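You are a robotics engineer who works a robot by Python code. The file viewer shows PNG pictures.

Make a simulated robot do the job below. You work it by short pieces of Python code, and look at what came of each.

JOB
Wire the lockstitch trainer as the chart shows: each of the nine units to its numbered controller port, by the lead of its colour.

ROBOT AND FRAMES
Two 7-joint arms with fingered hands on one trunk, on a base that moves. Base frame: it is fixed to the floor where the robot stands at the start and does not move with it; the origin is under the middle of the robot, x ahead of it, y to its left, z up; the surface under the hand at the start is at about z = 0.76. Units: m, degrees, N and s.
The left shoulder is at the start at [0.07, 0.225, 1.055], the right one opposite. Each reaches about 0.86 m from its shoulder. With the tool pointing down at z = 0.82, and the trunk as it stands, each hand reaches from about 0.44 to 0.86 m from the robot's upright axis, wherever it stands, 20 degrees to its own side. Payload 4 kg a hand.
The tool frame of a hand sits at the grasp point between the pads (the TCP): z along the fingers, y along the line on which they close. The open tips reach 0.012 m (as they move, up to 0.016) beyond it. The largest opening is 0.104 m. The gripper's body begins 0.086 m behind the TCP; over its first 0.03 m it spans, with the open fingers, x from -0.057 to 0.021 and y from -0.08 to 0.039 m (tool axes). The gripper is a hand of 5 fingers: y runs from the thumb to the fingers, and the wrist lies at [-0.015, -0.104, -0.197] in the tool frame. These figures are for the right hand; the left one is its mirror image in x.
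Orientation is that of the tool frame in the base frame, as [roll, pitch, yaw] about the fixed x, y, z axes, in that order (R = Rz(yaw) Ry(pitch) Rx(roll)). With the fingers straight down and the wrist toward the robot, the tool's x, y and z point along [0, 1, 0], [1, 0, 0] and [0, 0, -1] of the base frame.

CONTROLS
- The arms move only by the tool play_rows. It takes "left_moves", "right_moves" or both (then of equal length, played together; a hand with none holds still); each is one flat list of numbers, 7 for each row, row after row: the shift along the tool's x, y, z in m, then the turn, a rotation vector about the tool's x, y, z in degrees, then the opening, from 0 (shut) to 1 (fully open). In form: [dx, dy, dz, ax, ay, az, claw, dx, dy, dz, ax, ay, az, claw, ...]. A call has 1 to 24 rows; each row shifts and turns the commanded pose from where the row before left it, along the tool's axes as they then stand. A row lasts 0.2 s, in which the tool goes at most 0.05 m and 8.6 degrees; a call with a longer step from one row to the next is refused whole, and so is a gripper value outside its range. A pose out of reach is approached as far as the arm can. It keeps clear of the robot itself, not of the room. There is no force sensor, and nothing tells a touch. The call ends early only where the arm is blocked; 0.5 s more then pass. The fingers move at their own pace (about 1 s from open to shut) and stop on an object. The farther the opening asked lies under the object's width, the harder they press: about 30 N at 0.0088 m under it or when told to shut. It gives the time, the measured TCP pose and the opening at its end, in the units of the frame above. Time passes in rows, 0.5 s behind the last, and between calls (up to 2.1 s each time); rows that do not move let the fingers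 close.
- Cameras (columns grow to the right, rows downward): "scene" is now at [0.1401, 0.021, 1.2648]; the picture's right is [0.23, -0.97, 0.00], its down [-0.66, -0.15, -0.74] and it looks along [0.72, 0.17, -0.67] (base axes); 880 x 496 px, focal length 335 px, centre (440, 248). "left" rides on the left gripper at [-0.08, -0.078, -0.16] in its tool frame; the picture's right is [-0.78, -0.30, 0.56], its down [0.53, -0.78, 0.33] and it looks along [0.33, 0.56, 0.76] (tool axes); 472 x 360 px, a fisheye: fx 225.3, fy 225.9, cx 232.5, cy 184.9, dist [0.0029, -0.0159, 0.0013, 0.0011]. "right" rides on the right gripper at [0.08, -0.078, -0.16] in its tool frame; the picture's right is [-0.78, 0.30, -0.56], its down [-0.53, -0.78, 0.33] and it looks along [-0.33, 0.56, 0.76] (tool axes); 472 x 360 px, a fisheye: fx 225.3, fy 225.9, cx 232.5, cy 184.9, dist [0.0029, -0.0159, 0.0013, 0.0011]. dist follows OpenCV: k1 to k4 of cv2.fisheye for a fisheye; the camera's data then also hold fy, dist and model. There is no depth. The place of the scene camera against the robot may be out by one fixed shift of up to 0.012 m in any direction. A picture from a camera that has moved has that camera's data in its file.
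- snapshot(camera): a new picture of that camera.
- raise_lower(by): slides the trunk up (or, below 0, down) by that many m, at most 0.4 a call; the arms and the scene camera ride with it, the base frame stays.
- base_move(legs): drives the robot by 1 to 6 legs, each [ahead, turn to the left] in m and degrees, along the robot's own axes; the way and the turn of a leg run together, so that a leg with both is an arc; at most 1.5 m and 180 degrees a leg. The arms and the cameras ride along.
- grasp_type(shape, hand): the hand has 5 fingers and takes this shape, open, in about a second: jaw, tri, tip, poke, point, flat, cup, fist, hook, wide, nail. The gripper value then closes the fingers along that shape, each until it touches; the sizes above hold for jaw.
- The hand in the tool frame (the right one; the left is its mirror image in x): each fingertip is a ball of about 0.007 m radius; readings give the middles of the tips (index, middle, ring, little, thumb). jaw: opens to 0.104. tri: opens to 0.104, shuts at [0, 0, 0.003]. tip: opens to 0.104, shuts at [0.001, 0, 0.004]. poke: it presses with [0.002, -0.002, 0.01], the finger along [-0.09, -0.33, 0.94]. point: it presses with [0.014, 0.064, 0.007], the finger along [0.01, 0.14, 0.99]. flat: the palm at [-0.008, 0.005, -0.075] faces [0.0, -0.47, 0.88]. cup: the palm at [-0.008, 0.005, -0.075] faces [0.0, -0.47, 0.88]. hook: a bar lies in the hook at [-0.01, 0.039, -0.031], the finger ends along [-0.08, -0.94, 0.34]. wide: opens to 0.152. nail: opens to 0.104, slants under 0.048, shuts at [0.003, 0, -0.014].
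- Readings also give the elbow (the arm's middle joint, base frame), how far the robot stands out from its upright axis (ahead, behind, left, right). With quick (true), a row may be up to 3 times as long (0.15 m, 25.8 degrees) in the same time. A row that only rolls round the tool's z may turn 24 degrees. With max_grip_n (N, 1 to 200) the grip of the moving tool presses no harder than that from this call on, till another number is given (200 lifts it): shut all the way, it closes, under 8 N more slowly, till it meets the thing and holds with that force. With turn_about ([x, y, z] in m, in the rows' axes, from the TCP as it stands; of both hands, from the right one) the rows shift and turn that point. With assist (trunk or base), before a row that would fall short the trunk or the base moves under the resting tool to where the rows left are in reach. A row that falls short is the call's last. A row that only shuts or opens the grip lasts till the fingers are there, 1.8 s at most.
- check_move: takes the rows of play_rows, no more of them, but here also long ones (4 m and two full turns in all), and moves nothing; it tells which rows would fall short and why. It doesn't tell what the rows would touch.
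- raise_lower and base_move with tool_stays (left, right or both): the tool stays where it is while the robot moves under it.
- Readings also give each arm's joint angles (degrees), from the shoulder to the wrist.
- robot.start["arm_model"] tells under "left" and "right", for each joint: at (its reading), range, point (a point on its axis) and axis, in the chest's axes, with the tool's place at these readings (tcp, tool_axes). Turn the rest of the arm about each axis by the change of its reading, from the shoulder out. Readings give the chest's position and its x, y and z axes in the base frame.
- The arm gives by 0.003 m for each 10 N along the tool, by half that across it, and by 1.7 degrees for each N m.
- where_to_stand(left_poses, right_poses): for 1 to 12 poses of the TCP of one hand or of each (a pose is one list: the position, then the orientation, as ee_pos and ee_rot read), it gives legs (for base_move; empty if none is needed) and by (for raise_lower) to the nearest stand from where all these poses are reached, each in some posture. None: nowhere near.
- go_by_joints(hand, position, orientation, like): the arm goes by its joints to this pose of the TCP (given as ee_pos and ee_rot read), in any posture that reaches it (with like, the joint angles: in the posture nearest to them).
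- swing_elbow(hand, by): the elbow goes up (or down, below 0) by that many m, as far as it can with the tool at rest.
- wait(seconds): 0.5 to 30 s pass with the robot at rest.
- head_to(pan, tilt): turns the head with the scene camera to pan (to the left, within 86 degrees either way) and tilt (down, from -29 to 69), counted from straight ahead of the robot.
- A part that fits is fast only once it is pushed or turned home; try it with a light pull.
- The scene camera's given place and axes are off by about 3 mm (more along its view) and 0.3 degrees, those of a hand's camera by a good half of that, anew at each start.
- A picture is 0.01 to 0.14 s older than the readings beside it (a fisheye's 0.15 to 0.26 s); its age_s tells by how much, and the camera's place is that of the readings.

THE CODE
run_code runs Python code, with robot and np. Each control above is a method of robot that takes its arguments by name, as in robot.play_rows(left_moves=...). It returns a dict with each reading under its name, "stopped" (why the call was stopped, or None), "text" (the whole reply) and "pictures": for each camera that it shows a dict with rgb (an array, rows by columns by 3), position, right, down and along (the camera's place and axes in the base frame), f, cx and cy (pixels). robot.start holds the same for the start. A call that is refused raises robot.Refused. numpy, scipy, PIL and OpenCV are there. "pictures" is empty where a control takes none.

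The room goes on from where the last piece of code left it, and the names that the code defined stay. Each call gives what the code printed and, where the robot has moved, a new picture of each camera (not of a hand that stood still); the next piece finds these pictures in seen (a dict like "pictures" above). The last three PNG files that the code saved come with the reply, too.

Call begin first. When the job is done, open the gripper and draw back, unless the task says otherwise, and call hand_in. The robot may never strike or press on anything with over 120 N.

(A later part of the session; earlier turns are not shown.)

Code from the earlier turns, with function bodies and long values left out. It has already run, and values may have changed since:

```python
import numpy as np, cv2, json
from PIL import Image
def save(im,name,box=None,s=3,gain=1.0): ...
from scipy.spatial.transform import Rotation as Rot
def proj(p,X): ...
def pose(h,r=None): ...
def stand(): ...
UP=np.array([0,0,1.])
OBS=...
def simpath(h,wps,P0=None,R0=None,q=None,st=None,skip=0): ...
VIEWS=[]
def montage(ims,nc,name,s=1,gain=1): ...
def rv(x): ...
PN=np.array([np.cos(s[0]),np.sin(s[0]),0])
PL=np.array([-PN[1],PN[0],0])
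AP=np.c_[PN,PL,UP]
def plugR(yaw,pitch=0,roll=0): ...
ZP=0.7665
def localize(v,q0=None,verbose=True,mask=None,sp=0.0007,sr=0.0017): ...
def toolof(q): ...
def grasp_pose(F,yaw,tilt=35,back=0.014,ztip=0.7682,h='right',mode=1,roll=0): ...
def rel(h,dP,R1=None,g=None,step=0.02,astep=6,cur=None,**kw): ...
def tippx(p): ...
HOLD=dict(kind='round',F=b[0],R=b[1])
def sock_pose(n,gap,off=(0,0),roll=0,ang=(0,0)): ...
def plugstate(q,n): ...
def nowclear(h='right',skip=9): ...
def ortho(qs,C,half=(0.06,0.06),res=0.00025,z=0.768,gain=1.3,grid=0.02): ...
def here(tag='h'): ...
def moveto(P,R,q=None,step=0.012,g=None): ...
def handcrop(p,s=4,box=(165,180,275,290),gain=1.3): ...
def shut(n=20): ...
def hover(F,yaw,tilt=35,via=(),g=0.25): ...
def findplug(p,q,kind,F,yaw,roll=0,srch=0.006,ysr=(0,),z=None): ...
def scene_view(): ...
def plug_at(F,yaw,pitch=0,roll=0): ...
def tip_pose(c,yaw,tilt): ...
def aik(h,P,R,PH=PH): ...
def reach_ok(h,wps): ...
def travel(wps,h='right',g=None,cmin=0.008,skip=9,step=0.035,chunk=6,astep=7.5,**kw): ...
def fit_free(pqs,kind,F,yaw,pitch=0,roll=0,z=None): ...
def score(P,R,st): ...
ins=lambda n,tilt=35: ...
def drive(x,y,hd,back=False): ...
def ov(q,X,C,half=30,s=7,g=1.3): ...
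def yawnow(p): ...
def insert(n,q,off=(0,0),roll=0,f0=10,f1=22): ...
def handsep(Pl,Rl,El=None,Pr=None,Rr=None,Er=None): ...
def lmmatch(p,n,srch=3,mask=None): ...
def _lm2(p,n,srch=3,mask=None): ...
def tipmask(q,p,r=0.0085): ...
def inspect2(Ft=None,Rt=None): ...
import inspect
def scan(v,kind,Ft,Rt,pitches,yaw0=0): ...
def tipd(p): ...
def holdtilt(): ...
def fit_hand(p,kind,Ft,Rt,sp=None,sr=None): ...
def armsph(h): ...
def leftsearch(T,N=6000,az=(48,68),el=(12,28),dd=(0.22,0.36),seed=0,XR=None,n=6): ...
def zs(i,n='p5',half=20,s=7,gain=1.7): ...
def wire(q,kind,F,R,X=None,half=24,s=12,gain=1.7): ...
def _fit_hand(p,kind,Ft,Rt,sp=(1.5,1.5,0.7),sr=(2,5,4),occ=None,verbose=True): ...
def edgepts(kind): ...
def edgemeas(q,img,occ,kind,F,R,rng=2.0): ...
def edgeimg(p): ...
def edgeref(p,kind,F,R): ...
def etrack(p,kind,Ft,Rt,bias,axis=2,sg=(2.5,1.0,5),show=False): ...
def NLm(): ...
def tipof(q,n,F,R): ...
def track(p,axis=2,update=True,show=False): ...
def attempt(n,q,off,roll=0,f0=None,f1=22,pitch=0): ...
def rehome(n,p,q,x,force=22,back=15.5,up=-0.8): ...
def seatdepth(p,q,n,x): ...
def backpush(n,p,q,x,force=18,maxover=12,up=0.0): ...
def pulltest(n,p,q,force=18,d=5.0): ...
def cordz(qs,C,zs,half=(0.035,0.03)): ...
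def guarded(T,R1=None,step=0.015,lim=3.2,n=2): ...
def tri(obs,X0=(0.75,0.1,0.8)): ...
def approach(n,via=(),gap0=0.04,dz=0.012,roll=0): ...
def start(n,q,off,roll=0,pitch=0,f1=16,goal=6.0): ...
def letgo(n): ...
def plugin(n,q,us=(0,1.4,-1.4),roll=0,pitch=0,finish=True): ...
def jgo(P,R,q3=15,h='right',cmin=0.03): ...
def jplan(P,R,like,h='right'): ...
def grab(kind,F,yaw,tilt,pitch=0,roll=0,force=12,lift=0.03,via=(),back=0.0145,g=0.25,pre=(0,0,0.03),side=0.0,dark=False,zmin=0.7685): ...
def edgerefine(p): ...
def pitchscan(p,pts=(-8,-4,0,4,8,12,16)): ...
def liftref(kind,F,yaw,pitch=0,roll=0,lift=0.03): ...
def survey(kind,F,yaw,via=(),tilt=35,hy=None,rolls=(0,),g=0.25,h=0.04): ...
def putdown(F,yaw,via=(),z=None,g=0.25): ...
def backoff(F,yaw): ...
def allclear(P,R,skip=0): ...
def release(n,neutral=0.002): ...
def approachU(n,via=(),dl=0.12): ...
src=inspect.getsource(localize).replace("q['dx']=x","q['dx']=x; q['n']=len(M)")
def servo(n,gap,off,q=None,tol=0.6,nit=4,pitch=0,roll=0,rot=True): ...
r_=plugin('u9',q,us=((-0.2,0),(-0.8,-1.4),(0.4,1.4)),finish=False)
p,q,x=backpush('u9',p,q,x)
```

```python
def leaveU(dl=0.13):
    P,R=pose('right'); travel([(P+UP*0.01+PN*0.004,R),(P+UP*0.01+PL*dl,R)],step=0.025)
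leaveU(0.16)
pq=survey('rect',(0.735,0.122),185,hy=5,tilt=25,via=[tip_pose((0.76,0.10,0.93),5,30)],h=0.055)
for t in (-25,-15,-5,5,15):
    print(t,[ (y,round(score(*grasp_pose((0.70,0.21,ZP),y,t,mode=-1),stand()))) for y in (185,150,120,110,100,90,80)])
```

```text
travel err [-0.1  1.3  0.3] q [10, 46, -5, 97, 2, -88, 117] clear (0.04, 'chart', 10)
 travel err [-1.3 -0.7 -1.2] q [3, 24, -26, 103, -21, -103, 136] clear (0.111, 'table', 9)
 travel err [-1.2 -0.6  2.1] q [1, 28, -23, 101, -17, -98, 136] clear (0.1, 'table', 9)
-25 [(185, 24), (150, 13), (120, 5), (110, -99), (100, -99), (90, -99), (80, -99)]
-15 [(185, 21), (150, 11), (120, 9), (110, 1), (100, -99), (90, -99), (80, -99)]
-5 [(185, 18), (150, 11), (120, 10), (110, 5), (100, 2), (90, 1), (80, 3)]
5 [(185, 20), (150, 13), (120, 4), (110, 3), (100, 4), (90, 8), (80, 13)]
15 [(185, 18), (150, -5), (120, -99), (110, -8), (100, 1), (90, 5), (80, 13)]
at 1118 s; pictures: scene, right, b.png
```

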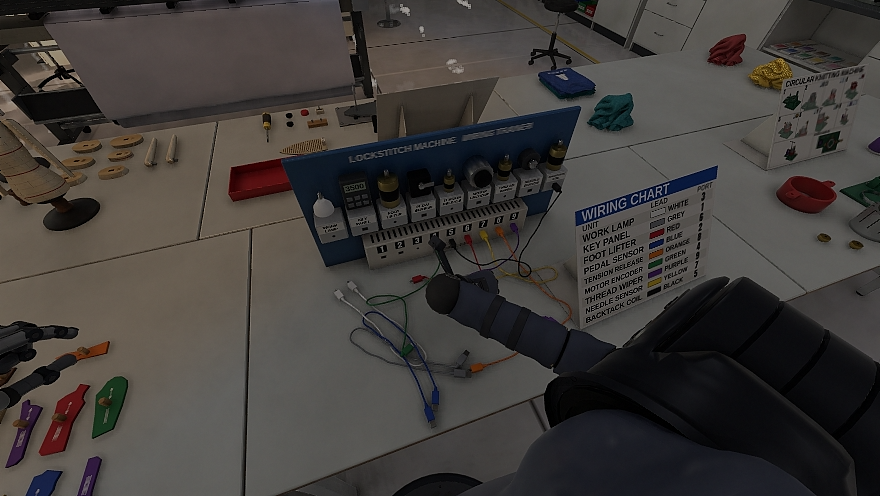

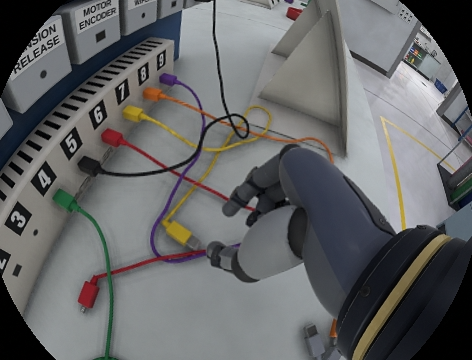

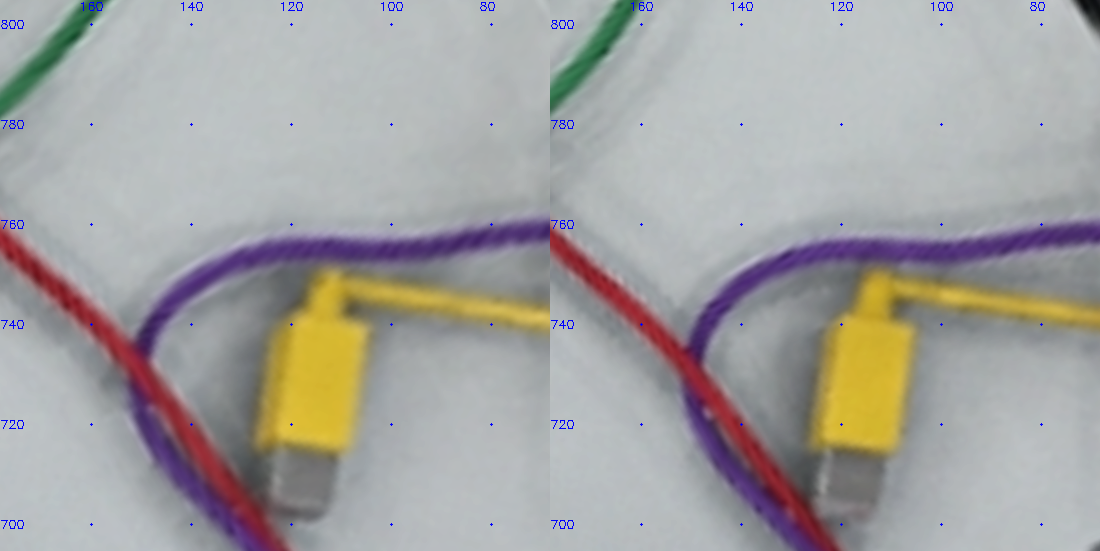

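```python
p,q=pq[1]; F,yaw,im=findplug(p,q,'rect',(0.714,0.1175),172,srch=0.003); x,ims=fit_free(pq,'rect',F,yaw); montage([im]+ims,3,'a.png')
for C in ((0.69,0.20),(0.65,0.19)):
  for t in (30,36):
    print(C,t,[ (y,round(score(*grasp_pose(np.r_[C,ZP],y,t),stand())),allclear(*grasp_pose(np.r_[C,ZP],y,t),9).get('chart',allclear(*grasp_pose(np.r_[C,ZP],y,t),9).get('units'))) for y in (100,110,120,130,140)])
  for t in (-15,-8,0): print(C,t,[ (y,round(score(*grasp_pose(np.r_[C,ZP],y,t,mode=-1),stand()))) for y in (150,135,120,110,100)])
```

```text
plug [714.4 117.4 171.7] sd [0.11 0.09 0.25] rms 1.8
 free fit [713.9 118.2 767.9 171.5   1.   -0.4] sd [0.1 0.2 0.4 0.3 0.7 0.8] rms 1.98
(0.69, 0.2) 30 [(100, 60, None), (110, 56, None), (120, 49, None), (130, 42, None), (140, 34, None)]
(0.69, 0.2) 36 [(100, 58, None), (110, 51, None), (120, 43, None), (130, 35, None), (140, 24, None)]
(0.69, 0.2) -15 [(150, 10), (135, 9), (120, 13), (110, 11), (100, 5)]
(0.69, 0.2) -8 [(150, 11), (135, 9), (120, 9), (110, 12), (100, 10)]
(0.69, 0.2) 0 [(150, 10), (135, 10), (120, 9), (110, 10), (100, 11)]
(0.65, 0.19) 30 [(100, 54, None), (110, 59, None), (120, 58, None), (130, 51, None), (140, 45, None)]
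(0.65, 0.19) 36 [(100, 58, None), (110, 59, None), (120, 52, None), (130, 45, None), (140, 37, None)]
(0.65, 0.19) -15 [(150, 10), (135, 15), (120, 17), (110, 19), (100, 20)]
(0.65, 0.19) -8 [(150, 7), (135, 9), (120, 16), (110, 21), (100, 22)]
(0.65, 0.19) 0 [(150, 7), (135, 6), (120, 9), (110, 14), (100, 20)]
at 1118 s; pictures: a.png
```

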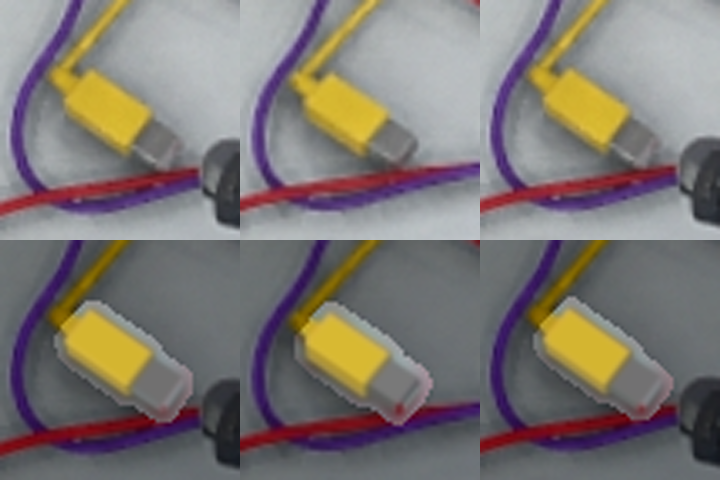

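```python
def revgrab(kind,F,yaw,tilt,g=0.21,back=0.013,side=0,via=(),force=12,lift=0.03,zt=0.7688):
    Rp=plugR(yaw); P,R=grasp_pose(np.array(F)+Rp[:,1]*side,yaw,tilt,back=back,ztip=zt,mode=-1)
    travel(list(via)+[(P+UP*0.035,R),(P+UP*0.018,R)],g=g,step=0.025,chunk=4); p,q=here()
    cur=toolof(q); e=P-cur[0]
    if np.linalg.norm(e[:2])>0.0015: rel('right',np.r_[e[:2],0],R,cur=cur); p,q=here()
    moveto(P,R,q,0.007); p,q=here('down'); i0=handcrop(p,4); print(' off',np.round((toolof(q)[0]-P)*1000,1))
    shut(force); p,q=here('closed'); Pt,Rt=toolof(q); i1=handcrop(p,4); t=np.array(p['tips']); c=Pt+Rt@t[[0,4]].mean(0)
    F1=np.array(F)+Rp[:,1]*((c-F)@Rp[:,1]); HOLD.update(kind=kind,F=Rt.T@(F1-Pt),R=Rt.T@Rp)
    rel('right',UP*lift,step=0.009); p,q=here('lift'); montage([i0,i1,handcrop(p,4)],3,'a.png'); return p,q
p,q=revgrab('rect',F,yaw,-14)
```

```text
travel err [-1.3  0.2 -1.4] q [16, 19, -20, 76, -13, -102, 134] clear (0.053, 'units', 13)
 off [0.8 0.5 0.3]
 shut w 0.0125 tips [0.0028 0.0104 0.004 ] [ 0.0006 -0.0132  0.0019]
at 1125 s; pictures: scene, right, a.png
```

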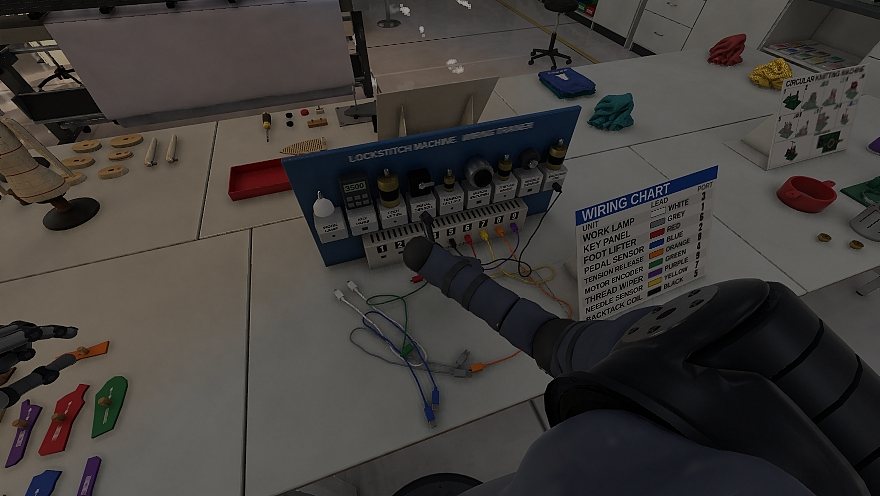

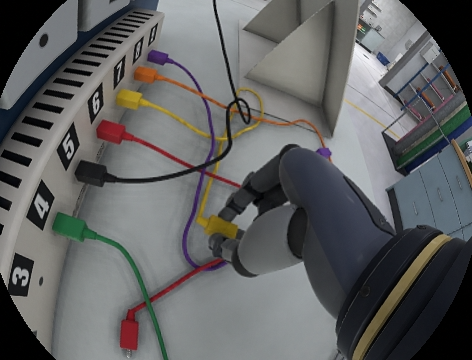

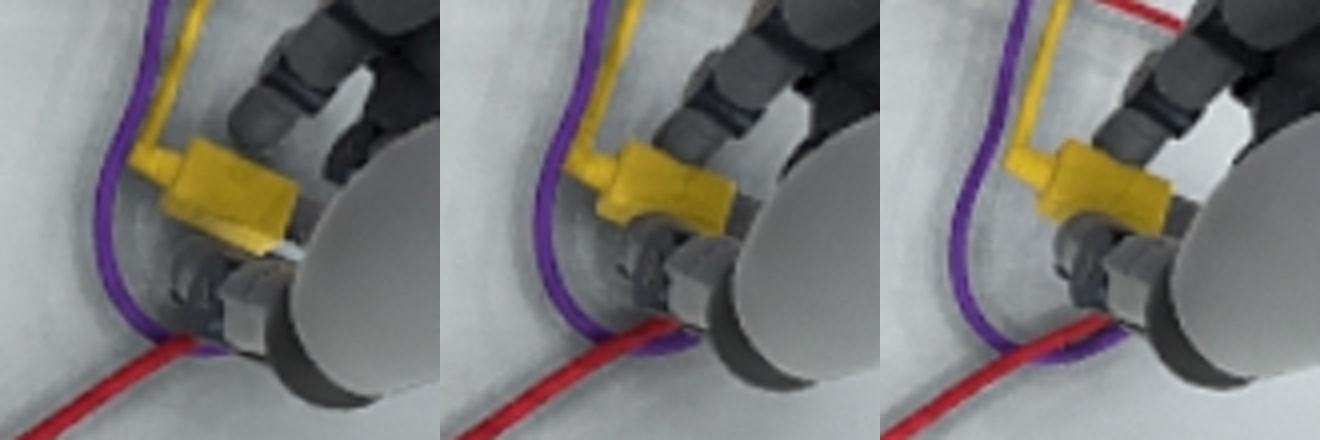

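```python
pq=putdown((0.66,0.205),130,via=[plug_at((0.69,0.16,0.815),150)])
```

```text
travel err [0.7 1.1 1.3] q [26, -8, 9, 58, -37, -113, 158] clear (0.067, 'table', 9)
at 1134 s; pictures: scene, right, b.png
```

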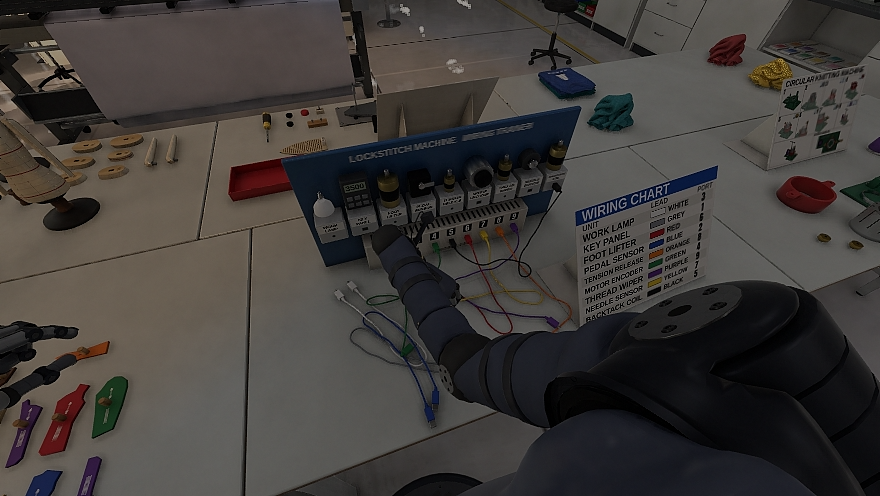

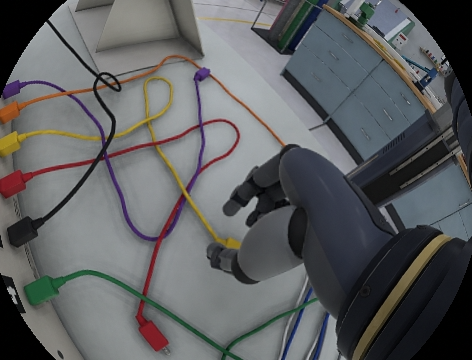

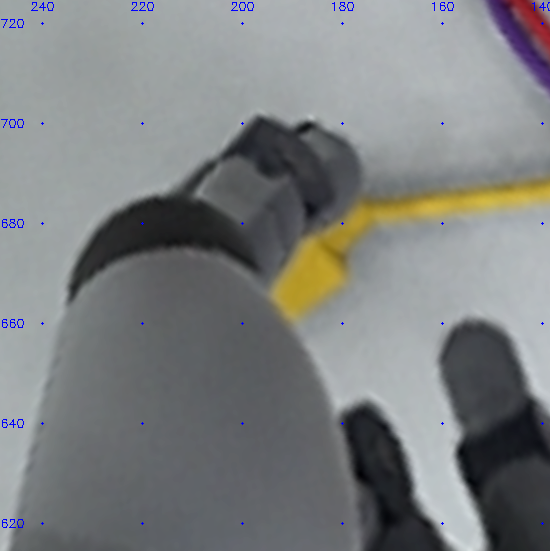

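```python
via=[tip_pose((0.67,0.17,0.87),-20,22),tip_pose((0.67,0.17,0.87),30,28),tip_pose((0.68,0.17,0.86),80,31),tip_pose((0.685,0.175,0.84),115,31)]
print(reach_ok('right',via),simpath('right',via))
travel(via)
p,q=hover(np.array([0.656,0.203,ZP]),130,31)
Image.fromarray(ortho([q],(0.665,0.19),(0.055,0.055),0.0002)).save('b.png')
```

```text
(True, 'every row is in reach\nright ') {'ok': np.True_, 'margin': 7, 'jump': 30, 'clear': (0.048, 'table', 0), 'q': array([  5.,  61., -34.,  90.,  96., -25.,  -5.])}
 travel err [-1.1 -0.3  0.3] q [1, 58, -27, 90, 91, -29, -4] clear (0.073, 'chart', 15)
 travel err [-0.2  1.8  0.5] q [9, 48, -26, 72, 103, -46, -35] clear (0.05, 'chart', 15)
at 1143 s; pictures: scene, right, b.png
```

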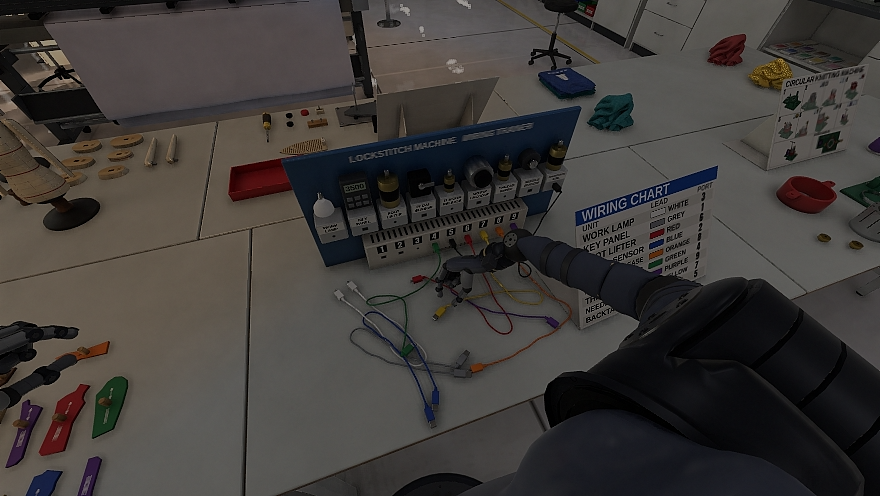

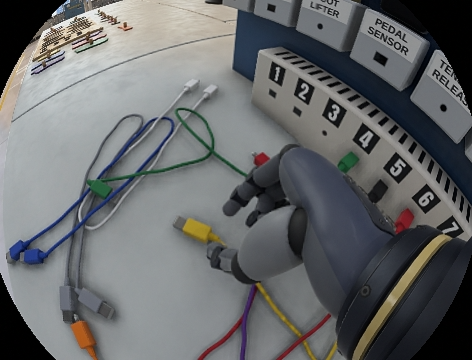

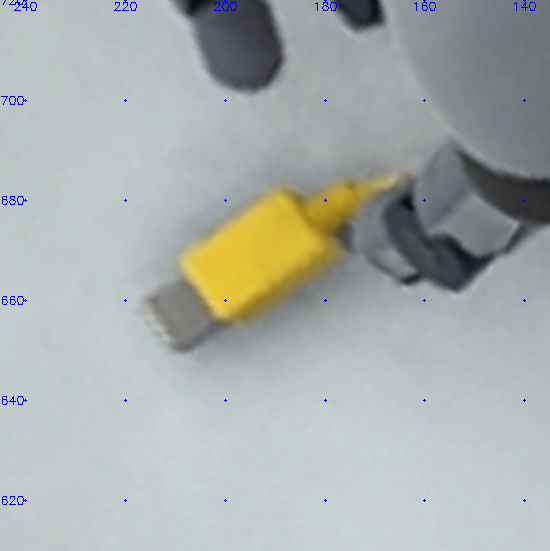

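```python
F,yaw,im=findplug(p,q,'rect',(0.662,0.204),125,srch=0.003)
r_=grab('rect',F,yaw,32,pre=(0,0,0.025))
```

```text
plug [661.3 203.6 125.7] sd [0.06 0.1  0.22] rms 1.21
 travel err [ 0.4 -0.2 -0.8] q [6, 47, -27, 76, 101, -40, -30] clear (0.051, 'table', 9)
 refit [661.7 203.3 125.1] rms 1.77
 off [1.  0.1 0.9]
 shut w 0.0137 tips [0.0014 0.0134 0.0043] [ 0.0008 -0.0136  0.0017]
 refit [662.8 203.3 126.5] rms 2.19
 tips rel. plug [[-12.6, -13.5, 2.1], [-14.0, 13.6, 4.0]]
 in hand d [ 0.6 -0.1 -0.1  0.1  0.1 -3.1] sd [0.1 0.1 0.1 0.5 0.3 0.3] rms 2.44
 edge refine [-0.2  0.2  0.7] 0.2
 bias [-0.5 -0.2 -0.6 -0.3 -0.3]
 hold F [11.   0.2 13. ] tilt 32.3
at 1149 s; pictures: scene, right, b.png, a.png
```

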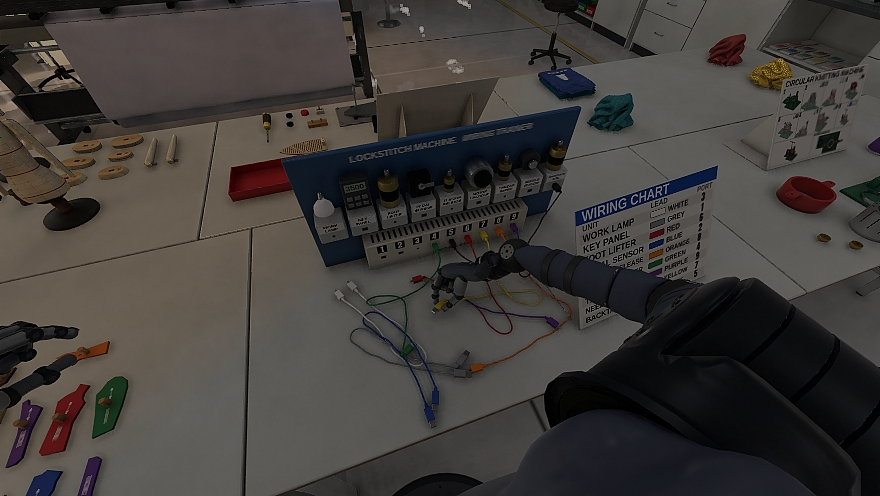

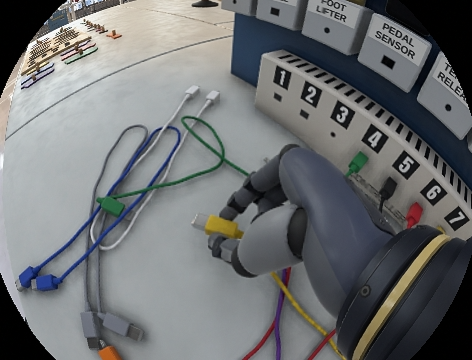

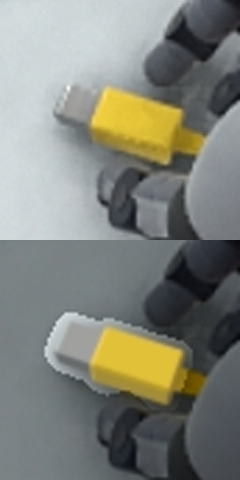

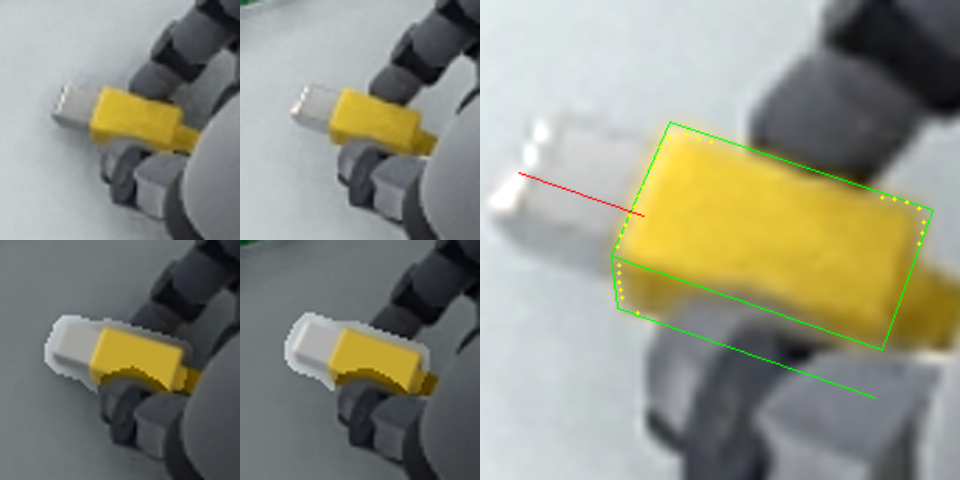

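```python
travel([plug_at((0.665,0.18,0.85),110),plug_at((0.69,0.15,0.88),65),plug_at((0.73,0.11,0.90),25)],step=0.025)
p,q=approachU('u8',via=[plug_at((0.79,0.04,0.94),10)],dl=0.09)
qs=scene_view(); save(qs['rgb'],'b.png',(400,130,670,360),4,1.6)
```

```text
travel err [0.1 0.5 0.7] q [-9, 12, 6, 116, -22, -75, 94] clear (0.115, 'chart', 12)
{'ok': np.True_, 'margin': 30, 'jump': 5, 'clear': (0.019, 'chart', 11), 'q': array([ 12.,  23.,  26.,  84., -17., -70.,  90.])}
 travel err [-1.2  0.2  1. ] q [13, 19, 17, 98, -22, -84, 94] clear (0.054, 'chart', 10)
 travel err [ 1.5 -0.2 -2.6] q [11, 26, 23, 84, -15, -71, 93] clear (0.019, 'chart', 11)
{'slip': [0.2, 0.2], 'pitchup': np.float64(0.0), 'yaw': np.float64(-3.3), 'rms': 0.26, 'n': 29, 'skew': 3.3}
 tip in/left/up [-12.5  -2.3  -1.5] yaw/pitch/roll [-3.2  0.   0. ]
-8: yaw -6.6 rms 0.58 | -4: yaw -4.9 rms 0.40 | 0: yaw -3.3 rms 0.26 | 4: yaw -1.8 rms 0.18 | 8: yaw -0.4 rms 0.14 | 12: yaw 1.1 rms 0.18 | 16: yaw 2.4 rms 0.30
 loc sc n 26 shift [-0.7 -0.5 -0. ] [0.03 0.03 0.04] sd [1.08 1.31 0.92] res 0.04
at 1160 s; pictures: scene, right, a.png, b.png
```

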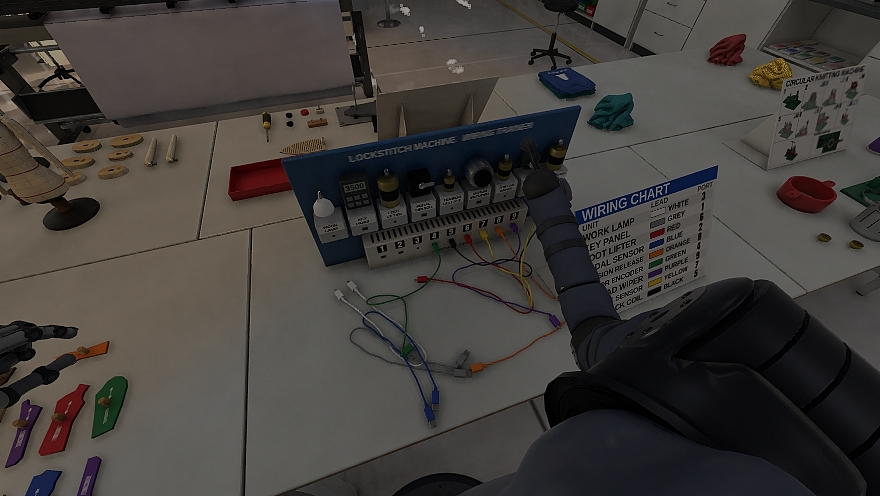

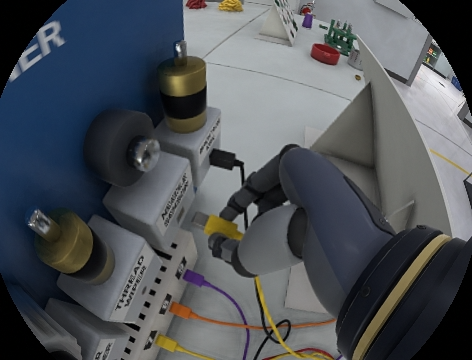

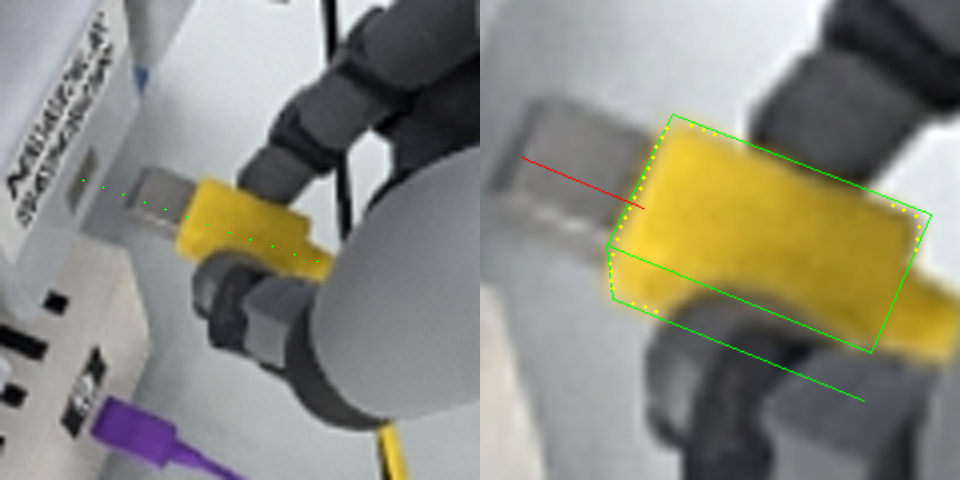

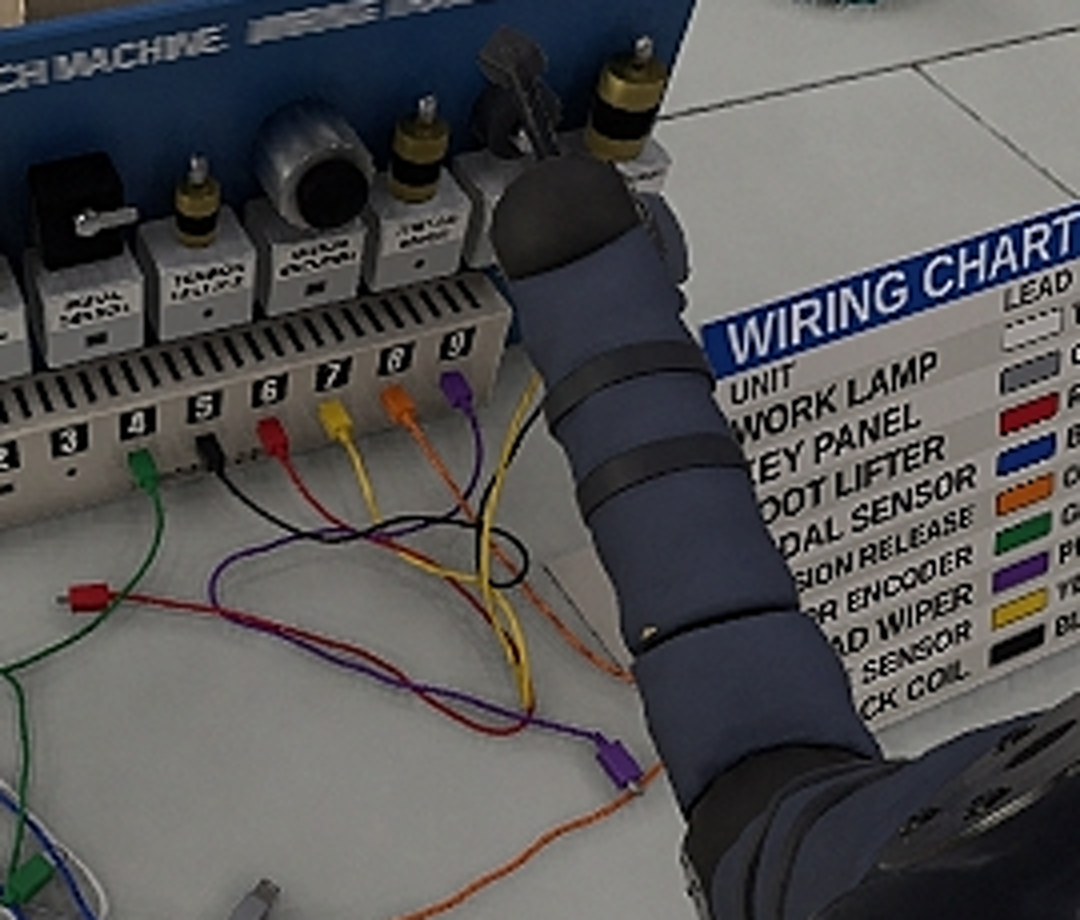

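```python
p,q=here('pre'); pitchscan(p)
o=scan(p,'rect',HOLD['Fr'],HOLD['Rr'],[0,4,8,12,16],-3); montage(o,5,'a.png')
def setpitch(p,pt):
    piv=np.array([-0.014,0,0.002]); R=HOLD['Rr']@rv(np.radians([0,-pt,0])); F=HOLD['Fr']+HOLD['Rr']@piv-R@piv
    F,R,x,rms,nw,_=etrack(p,HOLD['kind'],F,R,HOLD['bias'],sg=(2.5,1,20)); HOLD.update(F=F,R=R); print(' pitch',pt,'yaw %.1f'%x[2],'tilt %.1f'%holdtilt())
setpitch(p,7)
for g in (0.014,0.0,-0.013): print(allclear(*sock_pose('u8',g),9))
```

```text
-8: yaw -0.4 rms 0.65 | -4: yaw 0.1 rms 0.49 | 0: yaw -0.9 rms 0.27 | 4: yaw 0.6 rms 0.25 | 8: yaw 1.9 rms 0.25 | 12: yaw 3.0 rms 0.27 | 16: yaw 3.4 rms 0.33
0 [ 0.8  0.2 -1.8] 2.98
4 [ 0.3  0.4 -0.1] 2.94
8 [0.1 0.4 1.6] 2.94
12 [0.2 0.4 2.9] 2.94
16 [0.3 0.3 4.8] 2.95
 pitch 7 yaw 1.7 tilt 25.3
{'units': (0.05, 13), 'chart': (0.037, 11)}
{'units': (0.042, 10), 'board': (0.046, 13), 'chart': (0.049, 11)}
{'units': (0.029, 10), 'board': (0.033, 13)}
at 1161 s; pictures: scene, a.png
```

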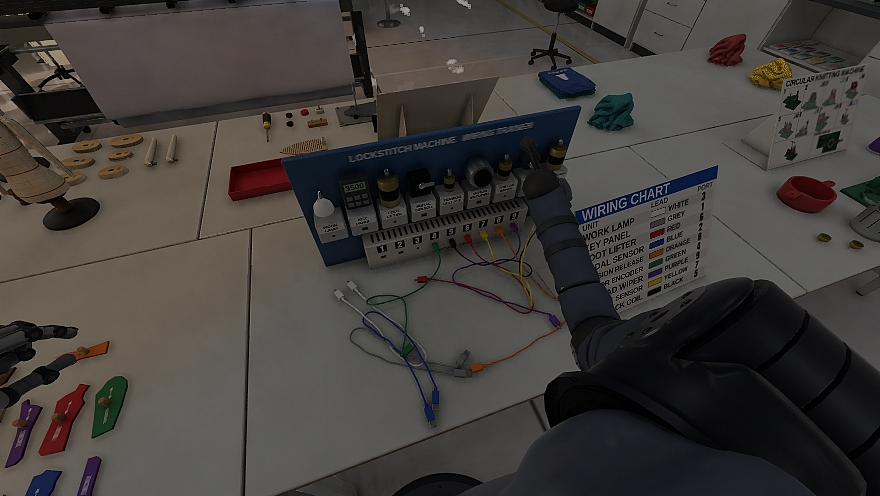

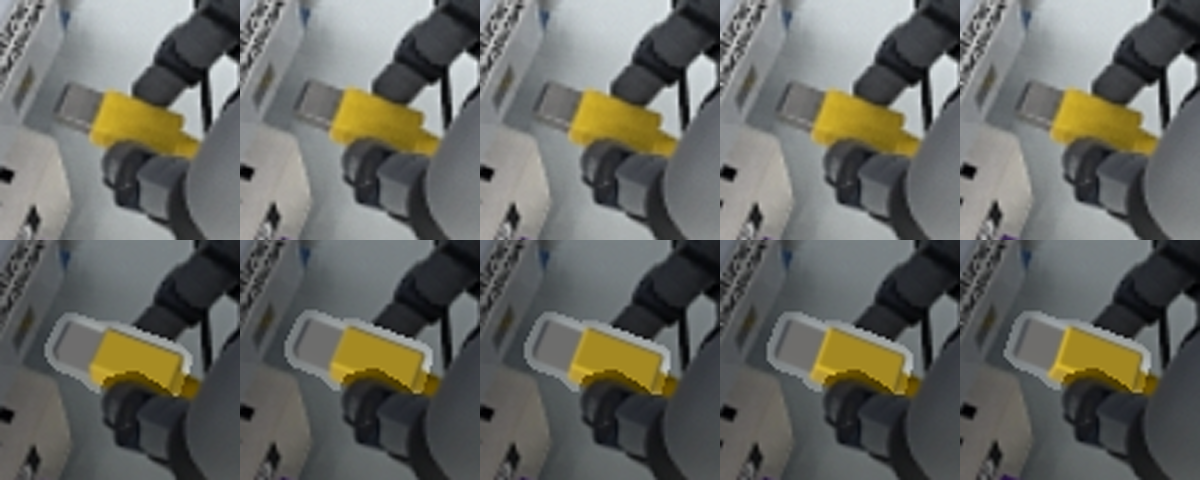

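```python
setpitch(p,4)
r_=plugin('u8',q,us=((-0.2,0),(0.4,1.5),(-0.8,-1.5)),finish=False)
```

```text
pitch 4 yaw 0.6 tilt 28.3
try (-0.2, 0)
  servo tip [-4.9 -0.7  0.7] ang 1.1 lm 9 {'slip': [-0.0, 0.4], 'pitchup': 4.0, 'yaw': -0.2, 'rms': 0.22, 'n': 29.0, 'skew': 0.6} (0.037, 'chart', 11)
  servo tip [-2.5 -0.2 -0.1] ang 2.5 lm 8 {'slip': [0.1, 0.6], 'pitchup': 4.0, 'yaw': -1.7, 'rms': 0.17, 'n': 29.0, 'skew': 1.7} (0.04, 'chart', 11)
  in -0:-0.7/-0.7(-0.5,-0.6)y-2 2:0.2/0.4(-1.4,-0.2)y-3 4:2.4/2.4(-0.2,-0.1)y-2 6:5.0/4.2(-0.1,0.9)y-0 9:7.1/7.0(-0.5,1.7)y2 {'slip': [0.0, -1.2], 'pitchup': np.float64(4.0), 'yaw': np.float64(1.9), 'rms': 0.21, 'n': 26, 'skew': 1.8}
 free in socket [-5.8 -0.4  0.   0.4]
RESULT u8 started
at 1172 s; pictures: scene, right, c.png, a.png
```

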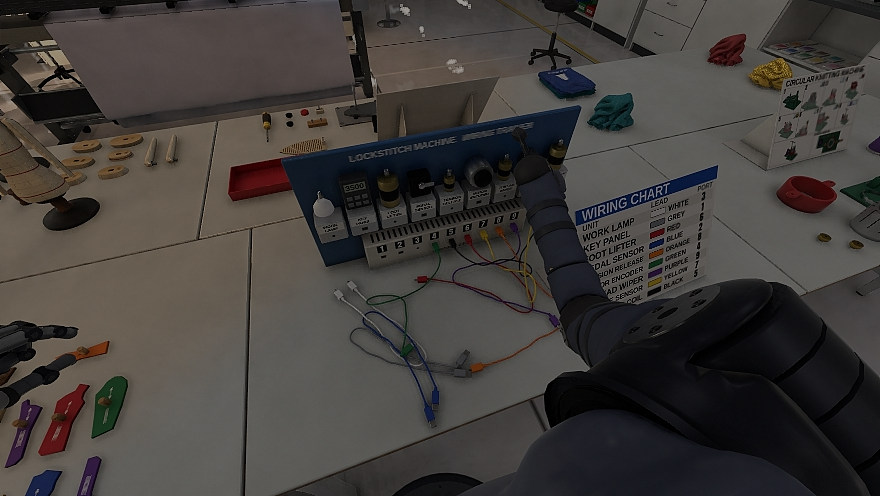

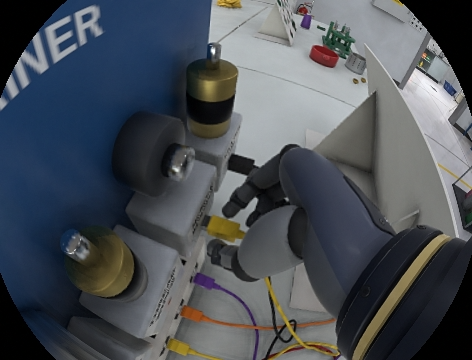

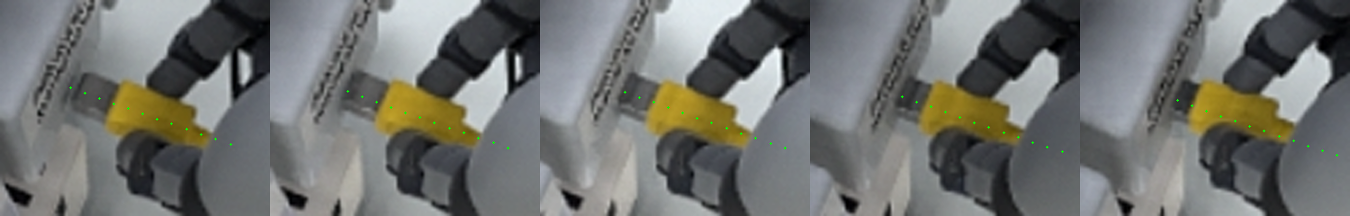

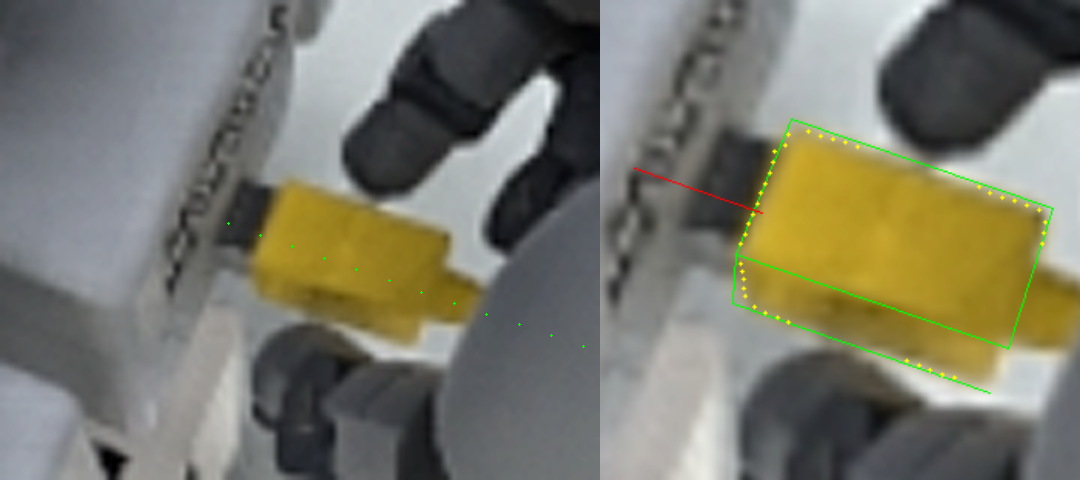

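```python
p,q,x=r_; p,q,x=backpush('u8',p,q,x); print(nowclear('right'))
if x[0]>-1.2: print(pulltest('u8',p,q),nowclear('right'))
```

```text
shut w 0.0 tips [0.0009 0.0053 0.0048] [-0.0003 -0.0108  0.0034]
  cmd -36.8 hand [-39.9  -2.5  -0.7] plug [-5.1 -0.5  0.   2.5] tips [ 1.6 16.5  2.7]
  cmd -34.6 hand [-37.8  -1.1  -0.5] plug [-5.  -0.1  0.   0.9] tips [ 2.3 15.6  0.7]
  cmd -32.4 hand [-37.   -1.2  -0.2] plug [-4.6 -0.3  0.   1.2] tips [ 2.4 13.7  4. ]
  cmd -30.2 hand [-35.7  -1.5  -0.8] plug [-3.9 -0.3  0.   1.2] tips [ 2.7 15.9  3.3]
  cmd -28.0 hand [-32.5  -1.7  -1.2] plug [-0.8 -0.2  0.   1.6] tips [ 2.7 15.9  3.3]
  cmd -25.8 hand [-31.5  -2.1  -0.8] plug [ 0.3 -0.3  0.   2.4] tips [ 3.7 15.7  2.4]
  cmd -23.6 hand [-31.1  -2.5  -0.3] plug [ 0.4 -0.5  0.   2.9] tips [ 3.7 15.7  2.4]
 seated u8 body front in/left/up [ 0.8 -0.6 -0.2] ang [ 1.  -1.8  1.1] rms 2.29
(0.033, 'chart', 11)
 shut w 0.0111 tips [0.0012 0.0111 0.0031] [ 0.0004 -0.0124  0.003 ]
 pull: before 0.4 under pull 0.3, hand -19.5 (cmd -20.8)
 seated u8 body front in/left/up [ 0.5 -0.7 -0.3] ang [ 3.1 -2.4  0.5] rms 2.18
True (0.037, 'chart', 10)
at 1196 s; pictures: scene, right, b.png, a.png
```

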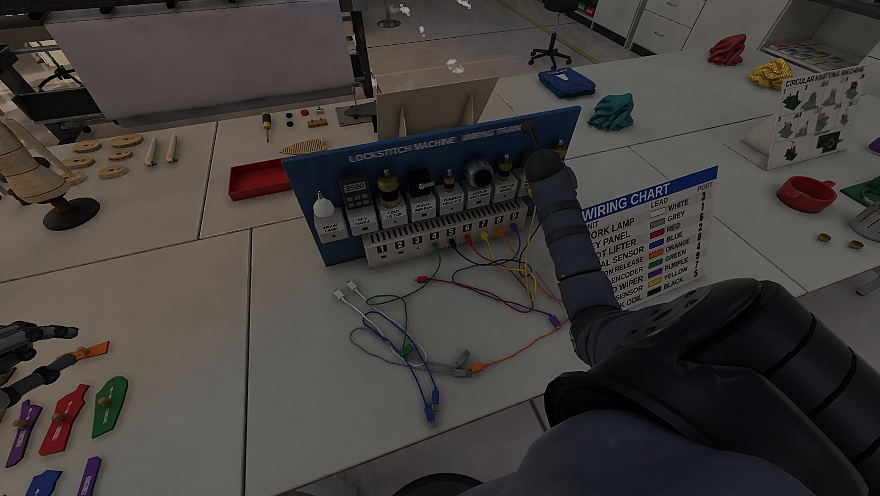

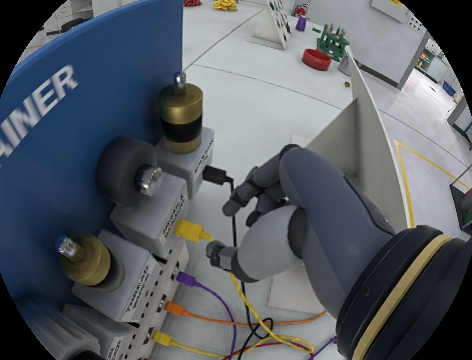

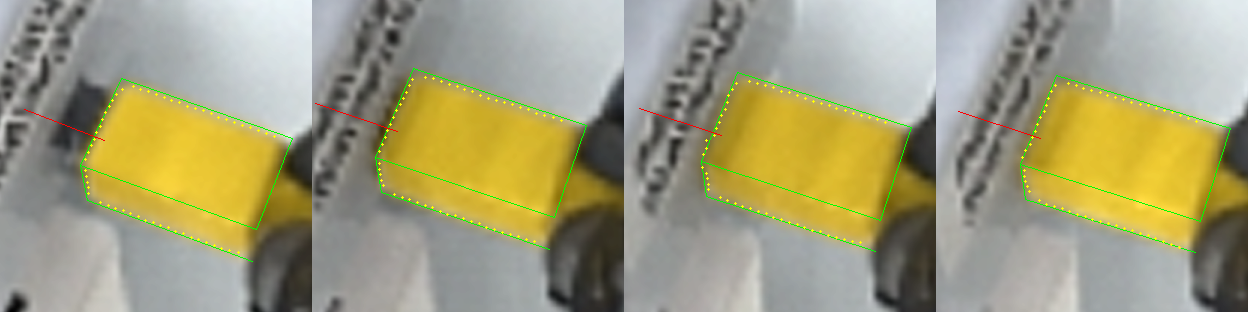

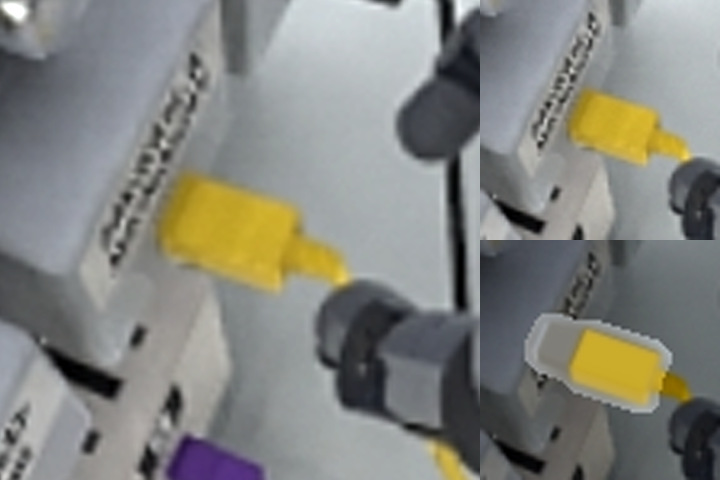

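```python
leaveU(0.12)
for t in (-25,-15,-5,5): 
    T=grasp_pose(np.array([0.562,-0.073,ZP]),210,t,mode=-1); print(t,round(score(*T,stand())),allclear(*T,0))
pq=survey('round',(0.58,-0.055),210,hy=30,tilt=20,via=[tip_pose((0.74,0.08,0.95),10,28),tip_pose((0.60,0.03,0.90),25,22)],h=0.05)
```

```text
travel err [-2.1 -3.2  0.8] q [17, 18, 13, 96, -24, -90, 94] clear (0.068, 'units', 10)
-25 29 {'table': (0.001, 0), 'chart': (-0.006, 3)}
-15 31 {'table': (0.001, 0), 'chart': (-0.007, 3)}
-5 38 {'table': (0.001, 0), 'chart': (-0.002, 3)}
5 39 {'table': (0.001, 0), 'chart': (0.004, 3)}
 travel err [ 2.9  1.6 -1.3] q [-51, 15, 23, 123, -9, -52, 93] clear (0.101, 'chart', 10)
 travel err [0.8 0.5 0.6] q [-48, 19, 25, 116, -5, -50, 93] clear (0.07, 'chart', 10)
at 1204 s; pictures: scene, right, b.png
```

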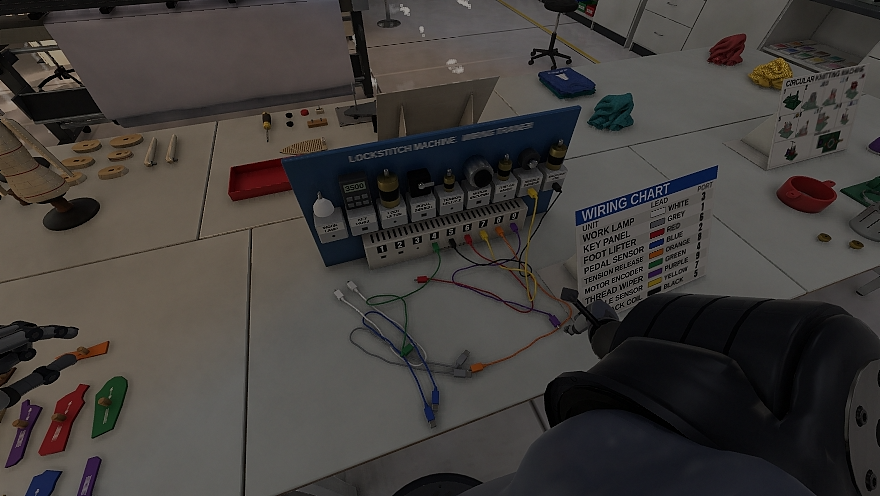

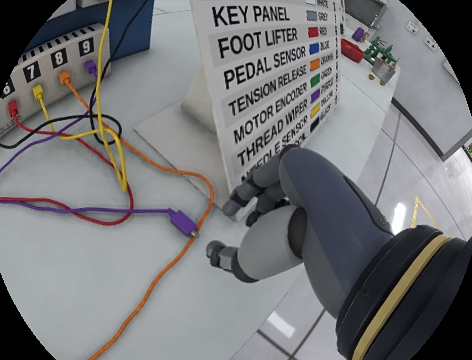

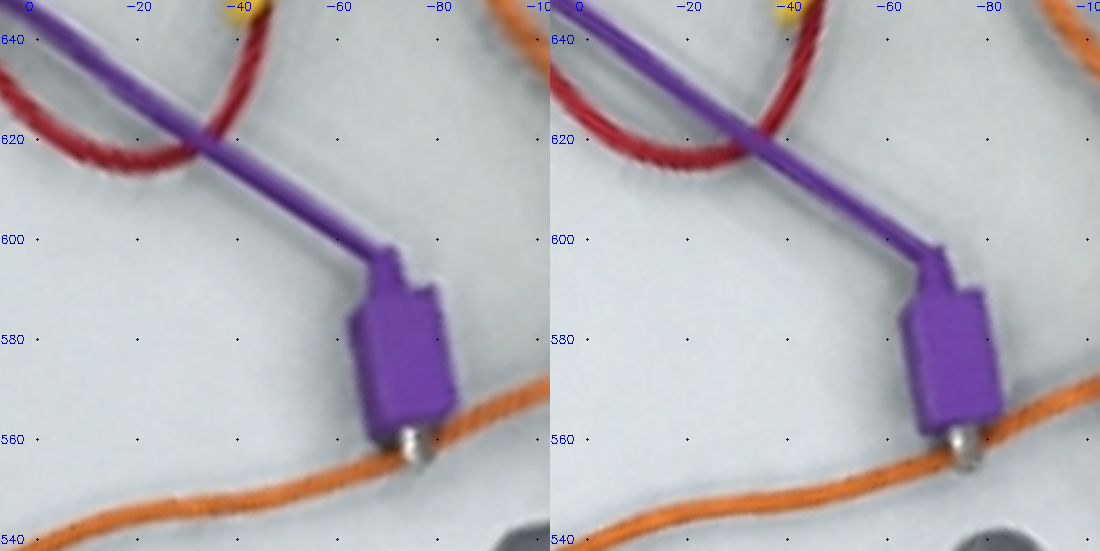

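```python
p,q=pq[1]; F,yaw,im=findplug(p,q,'round',(0.562,-0.075),189,srch=0.003); x,ims=fit_free(pq,'round',F,yaw); montage([im]+ims,3,'a.png')
for dy in (0,-15,-25):
  for t in (-35,-25,-10,10):
    T=grasp_pose(F+[0,0.002,0],yaw+dy,t,back=0.016,mode=-1); print(dy,t,round(score(*T,stand())),allclear(*T,0).get('chart'))
c,A,hs=OBS['chart']; im=pq[0][0]['rgb'].copy(); im=cv2.resize(im,None,fx=2,fy=2,interpolation=cv2.INTER_CUBIC)
for s in np.linspace(-1,1,15):
    u=proj(pq[0][1],c+A@(hs*[-1,1,s]))*2+0.5; cv2.circle(im,tuple(np.round(u).astype(int).tolist()),2,(255,0,0),-1)
Image.fromarray(im).save('b.png')
```

```text
plug [562.8 -74.8 189.6] sd [0.11 0.1  0.3 ] rms 2.21
 free fit [562.5 -75.1 767.2 190.   -1.    1.5] sd [0.2 0.2 0.4 0.4 0.8 1.2] rms 2.29
0 -35 30 (-0.009, 2)
0 -25 32 (-0.008, 2)
0 -10 38 (-0.009, 3)
0 10 31 (-0.004, 3)
-15 -35 32 (-0.008, 2)
-15 -25 37 (-0.009, 2)
-15 -10 30 (-0.011, 2)
-15 10 25 (-0.015, 3)
-25 -35 29 (-0.005, 2)
-25 -25 33 (-0.008, 2)
-25 -10 25 (-0.011, 2)
-25 10 24 (-0.021, 3)
at 1204 s; pictures: a.png, b.png
```

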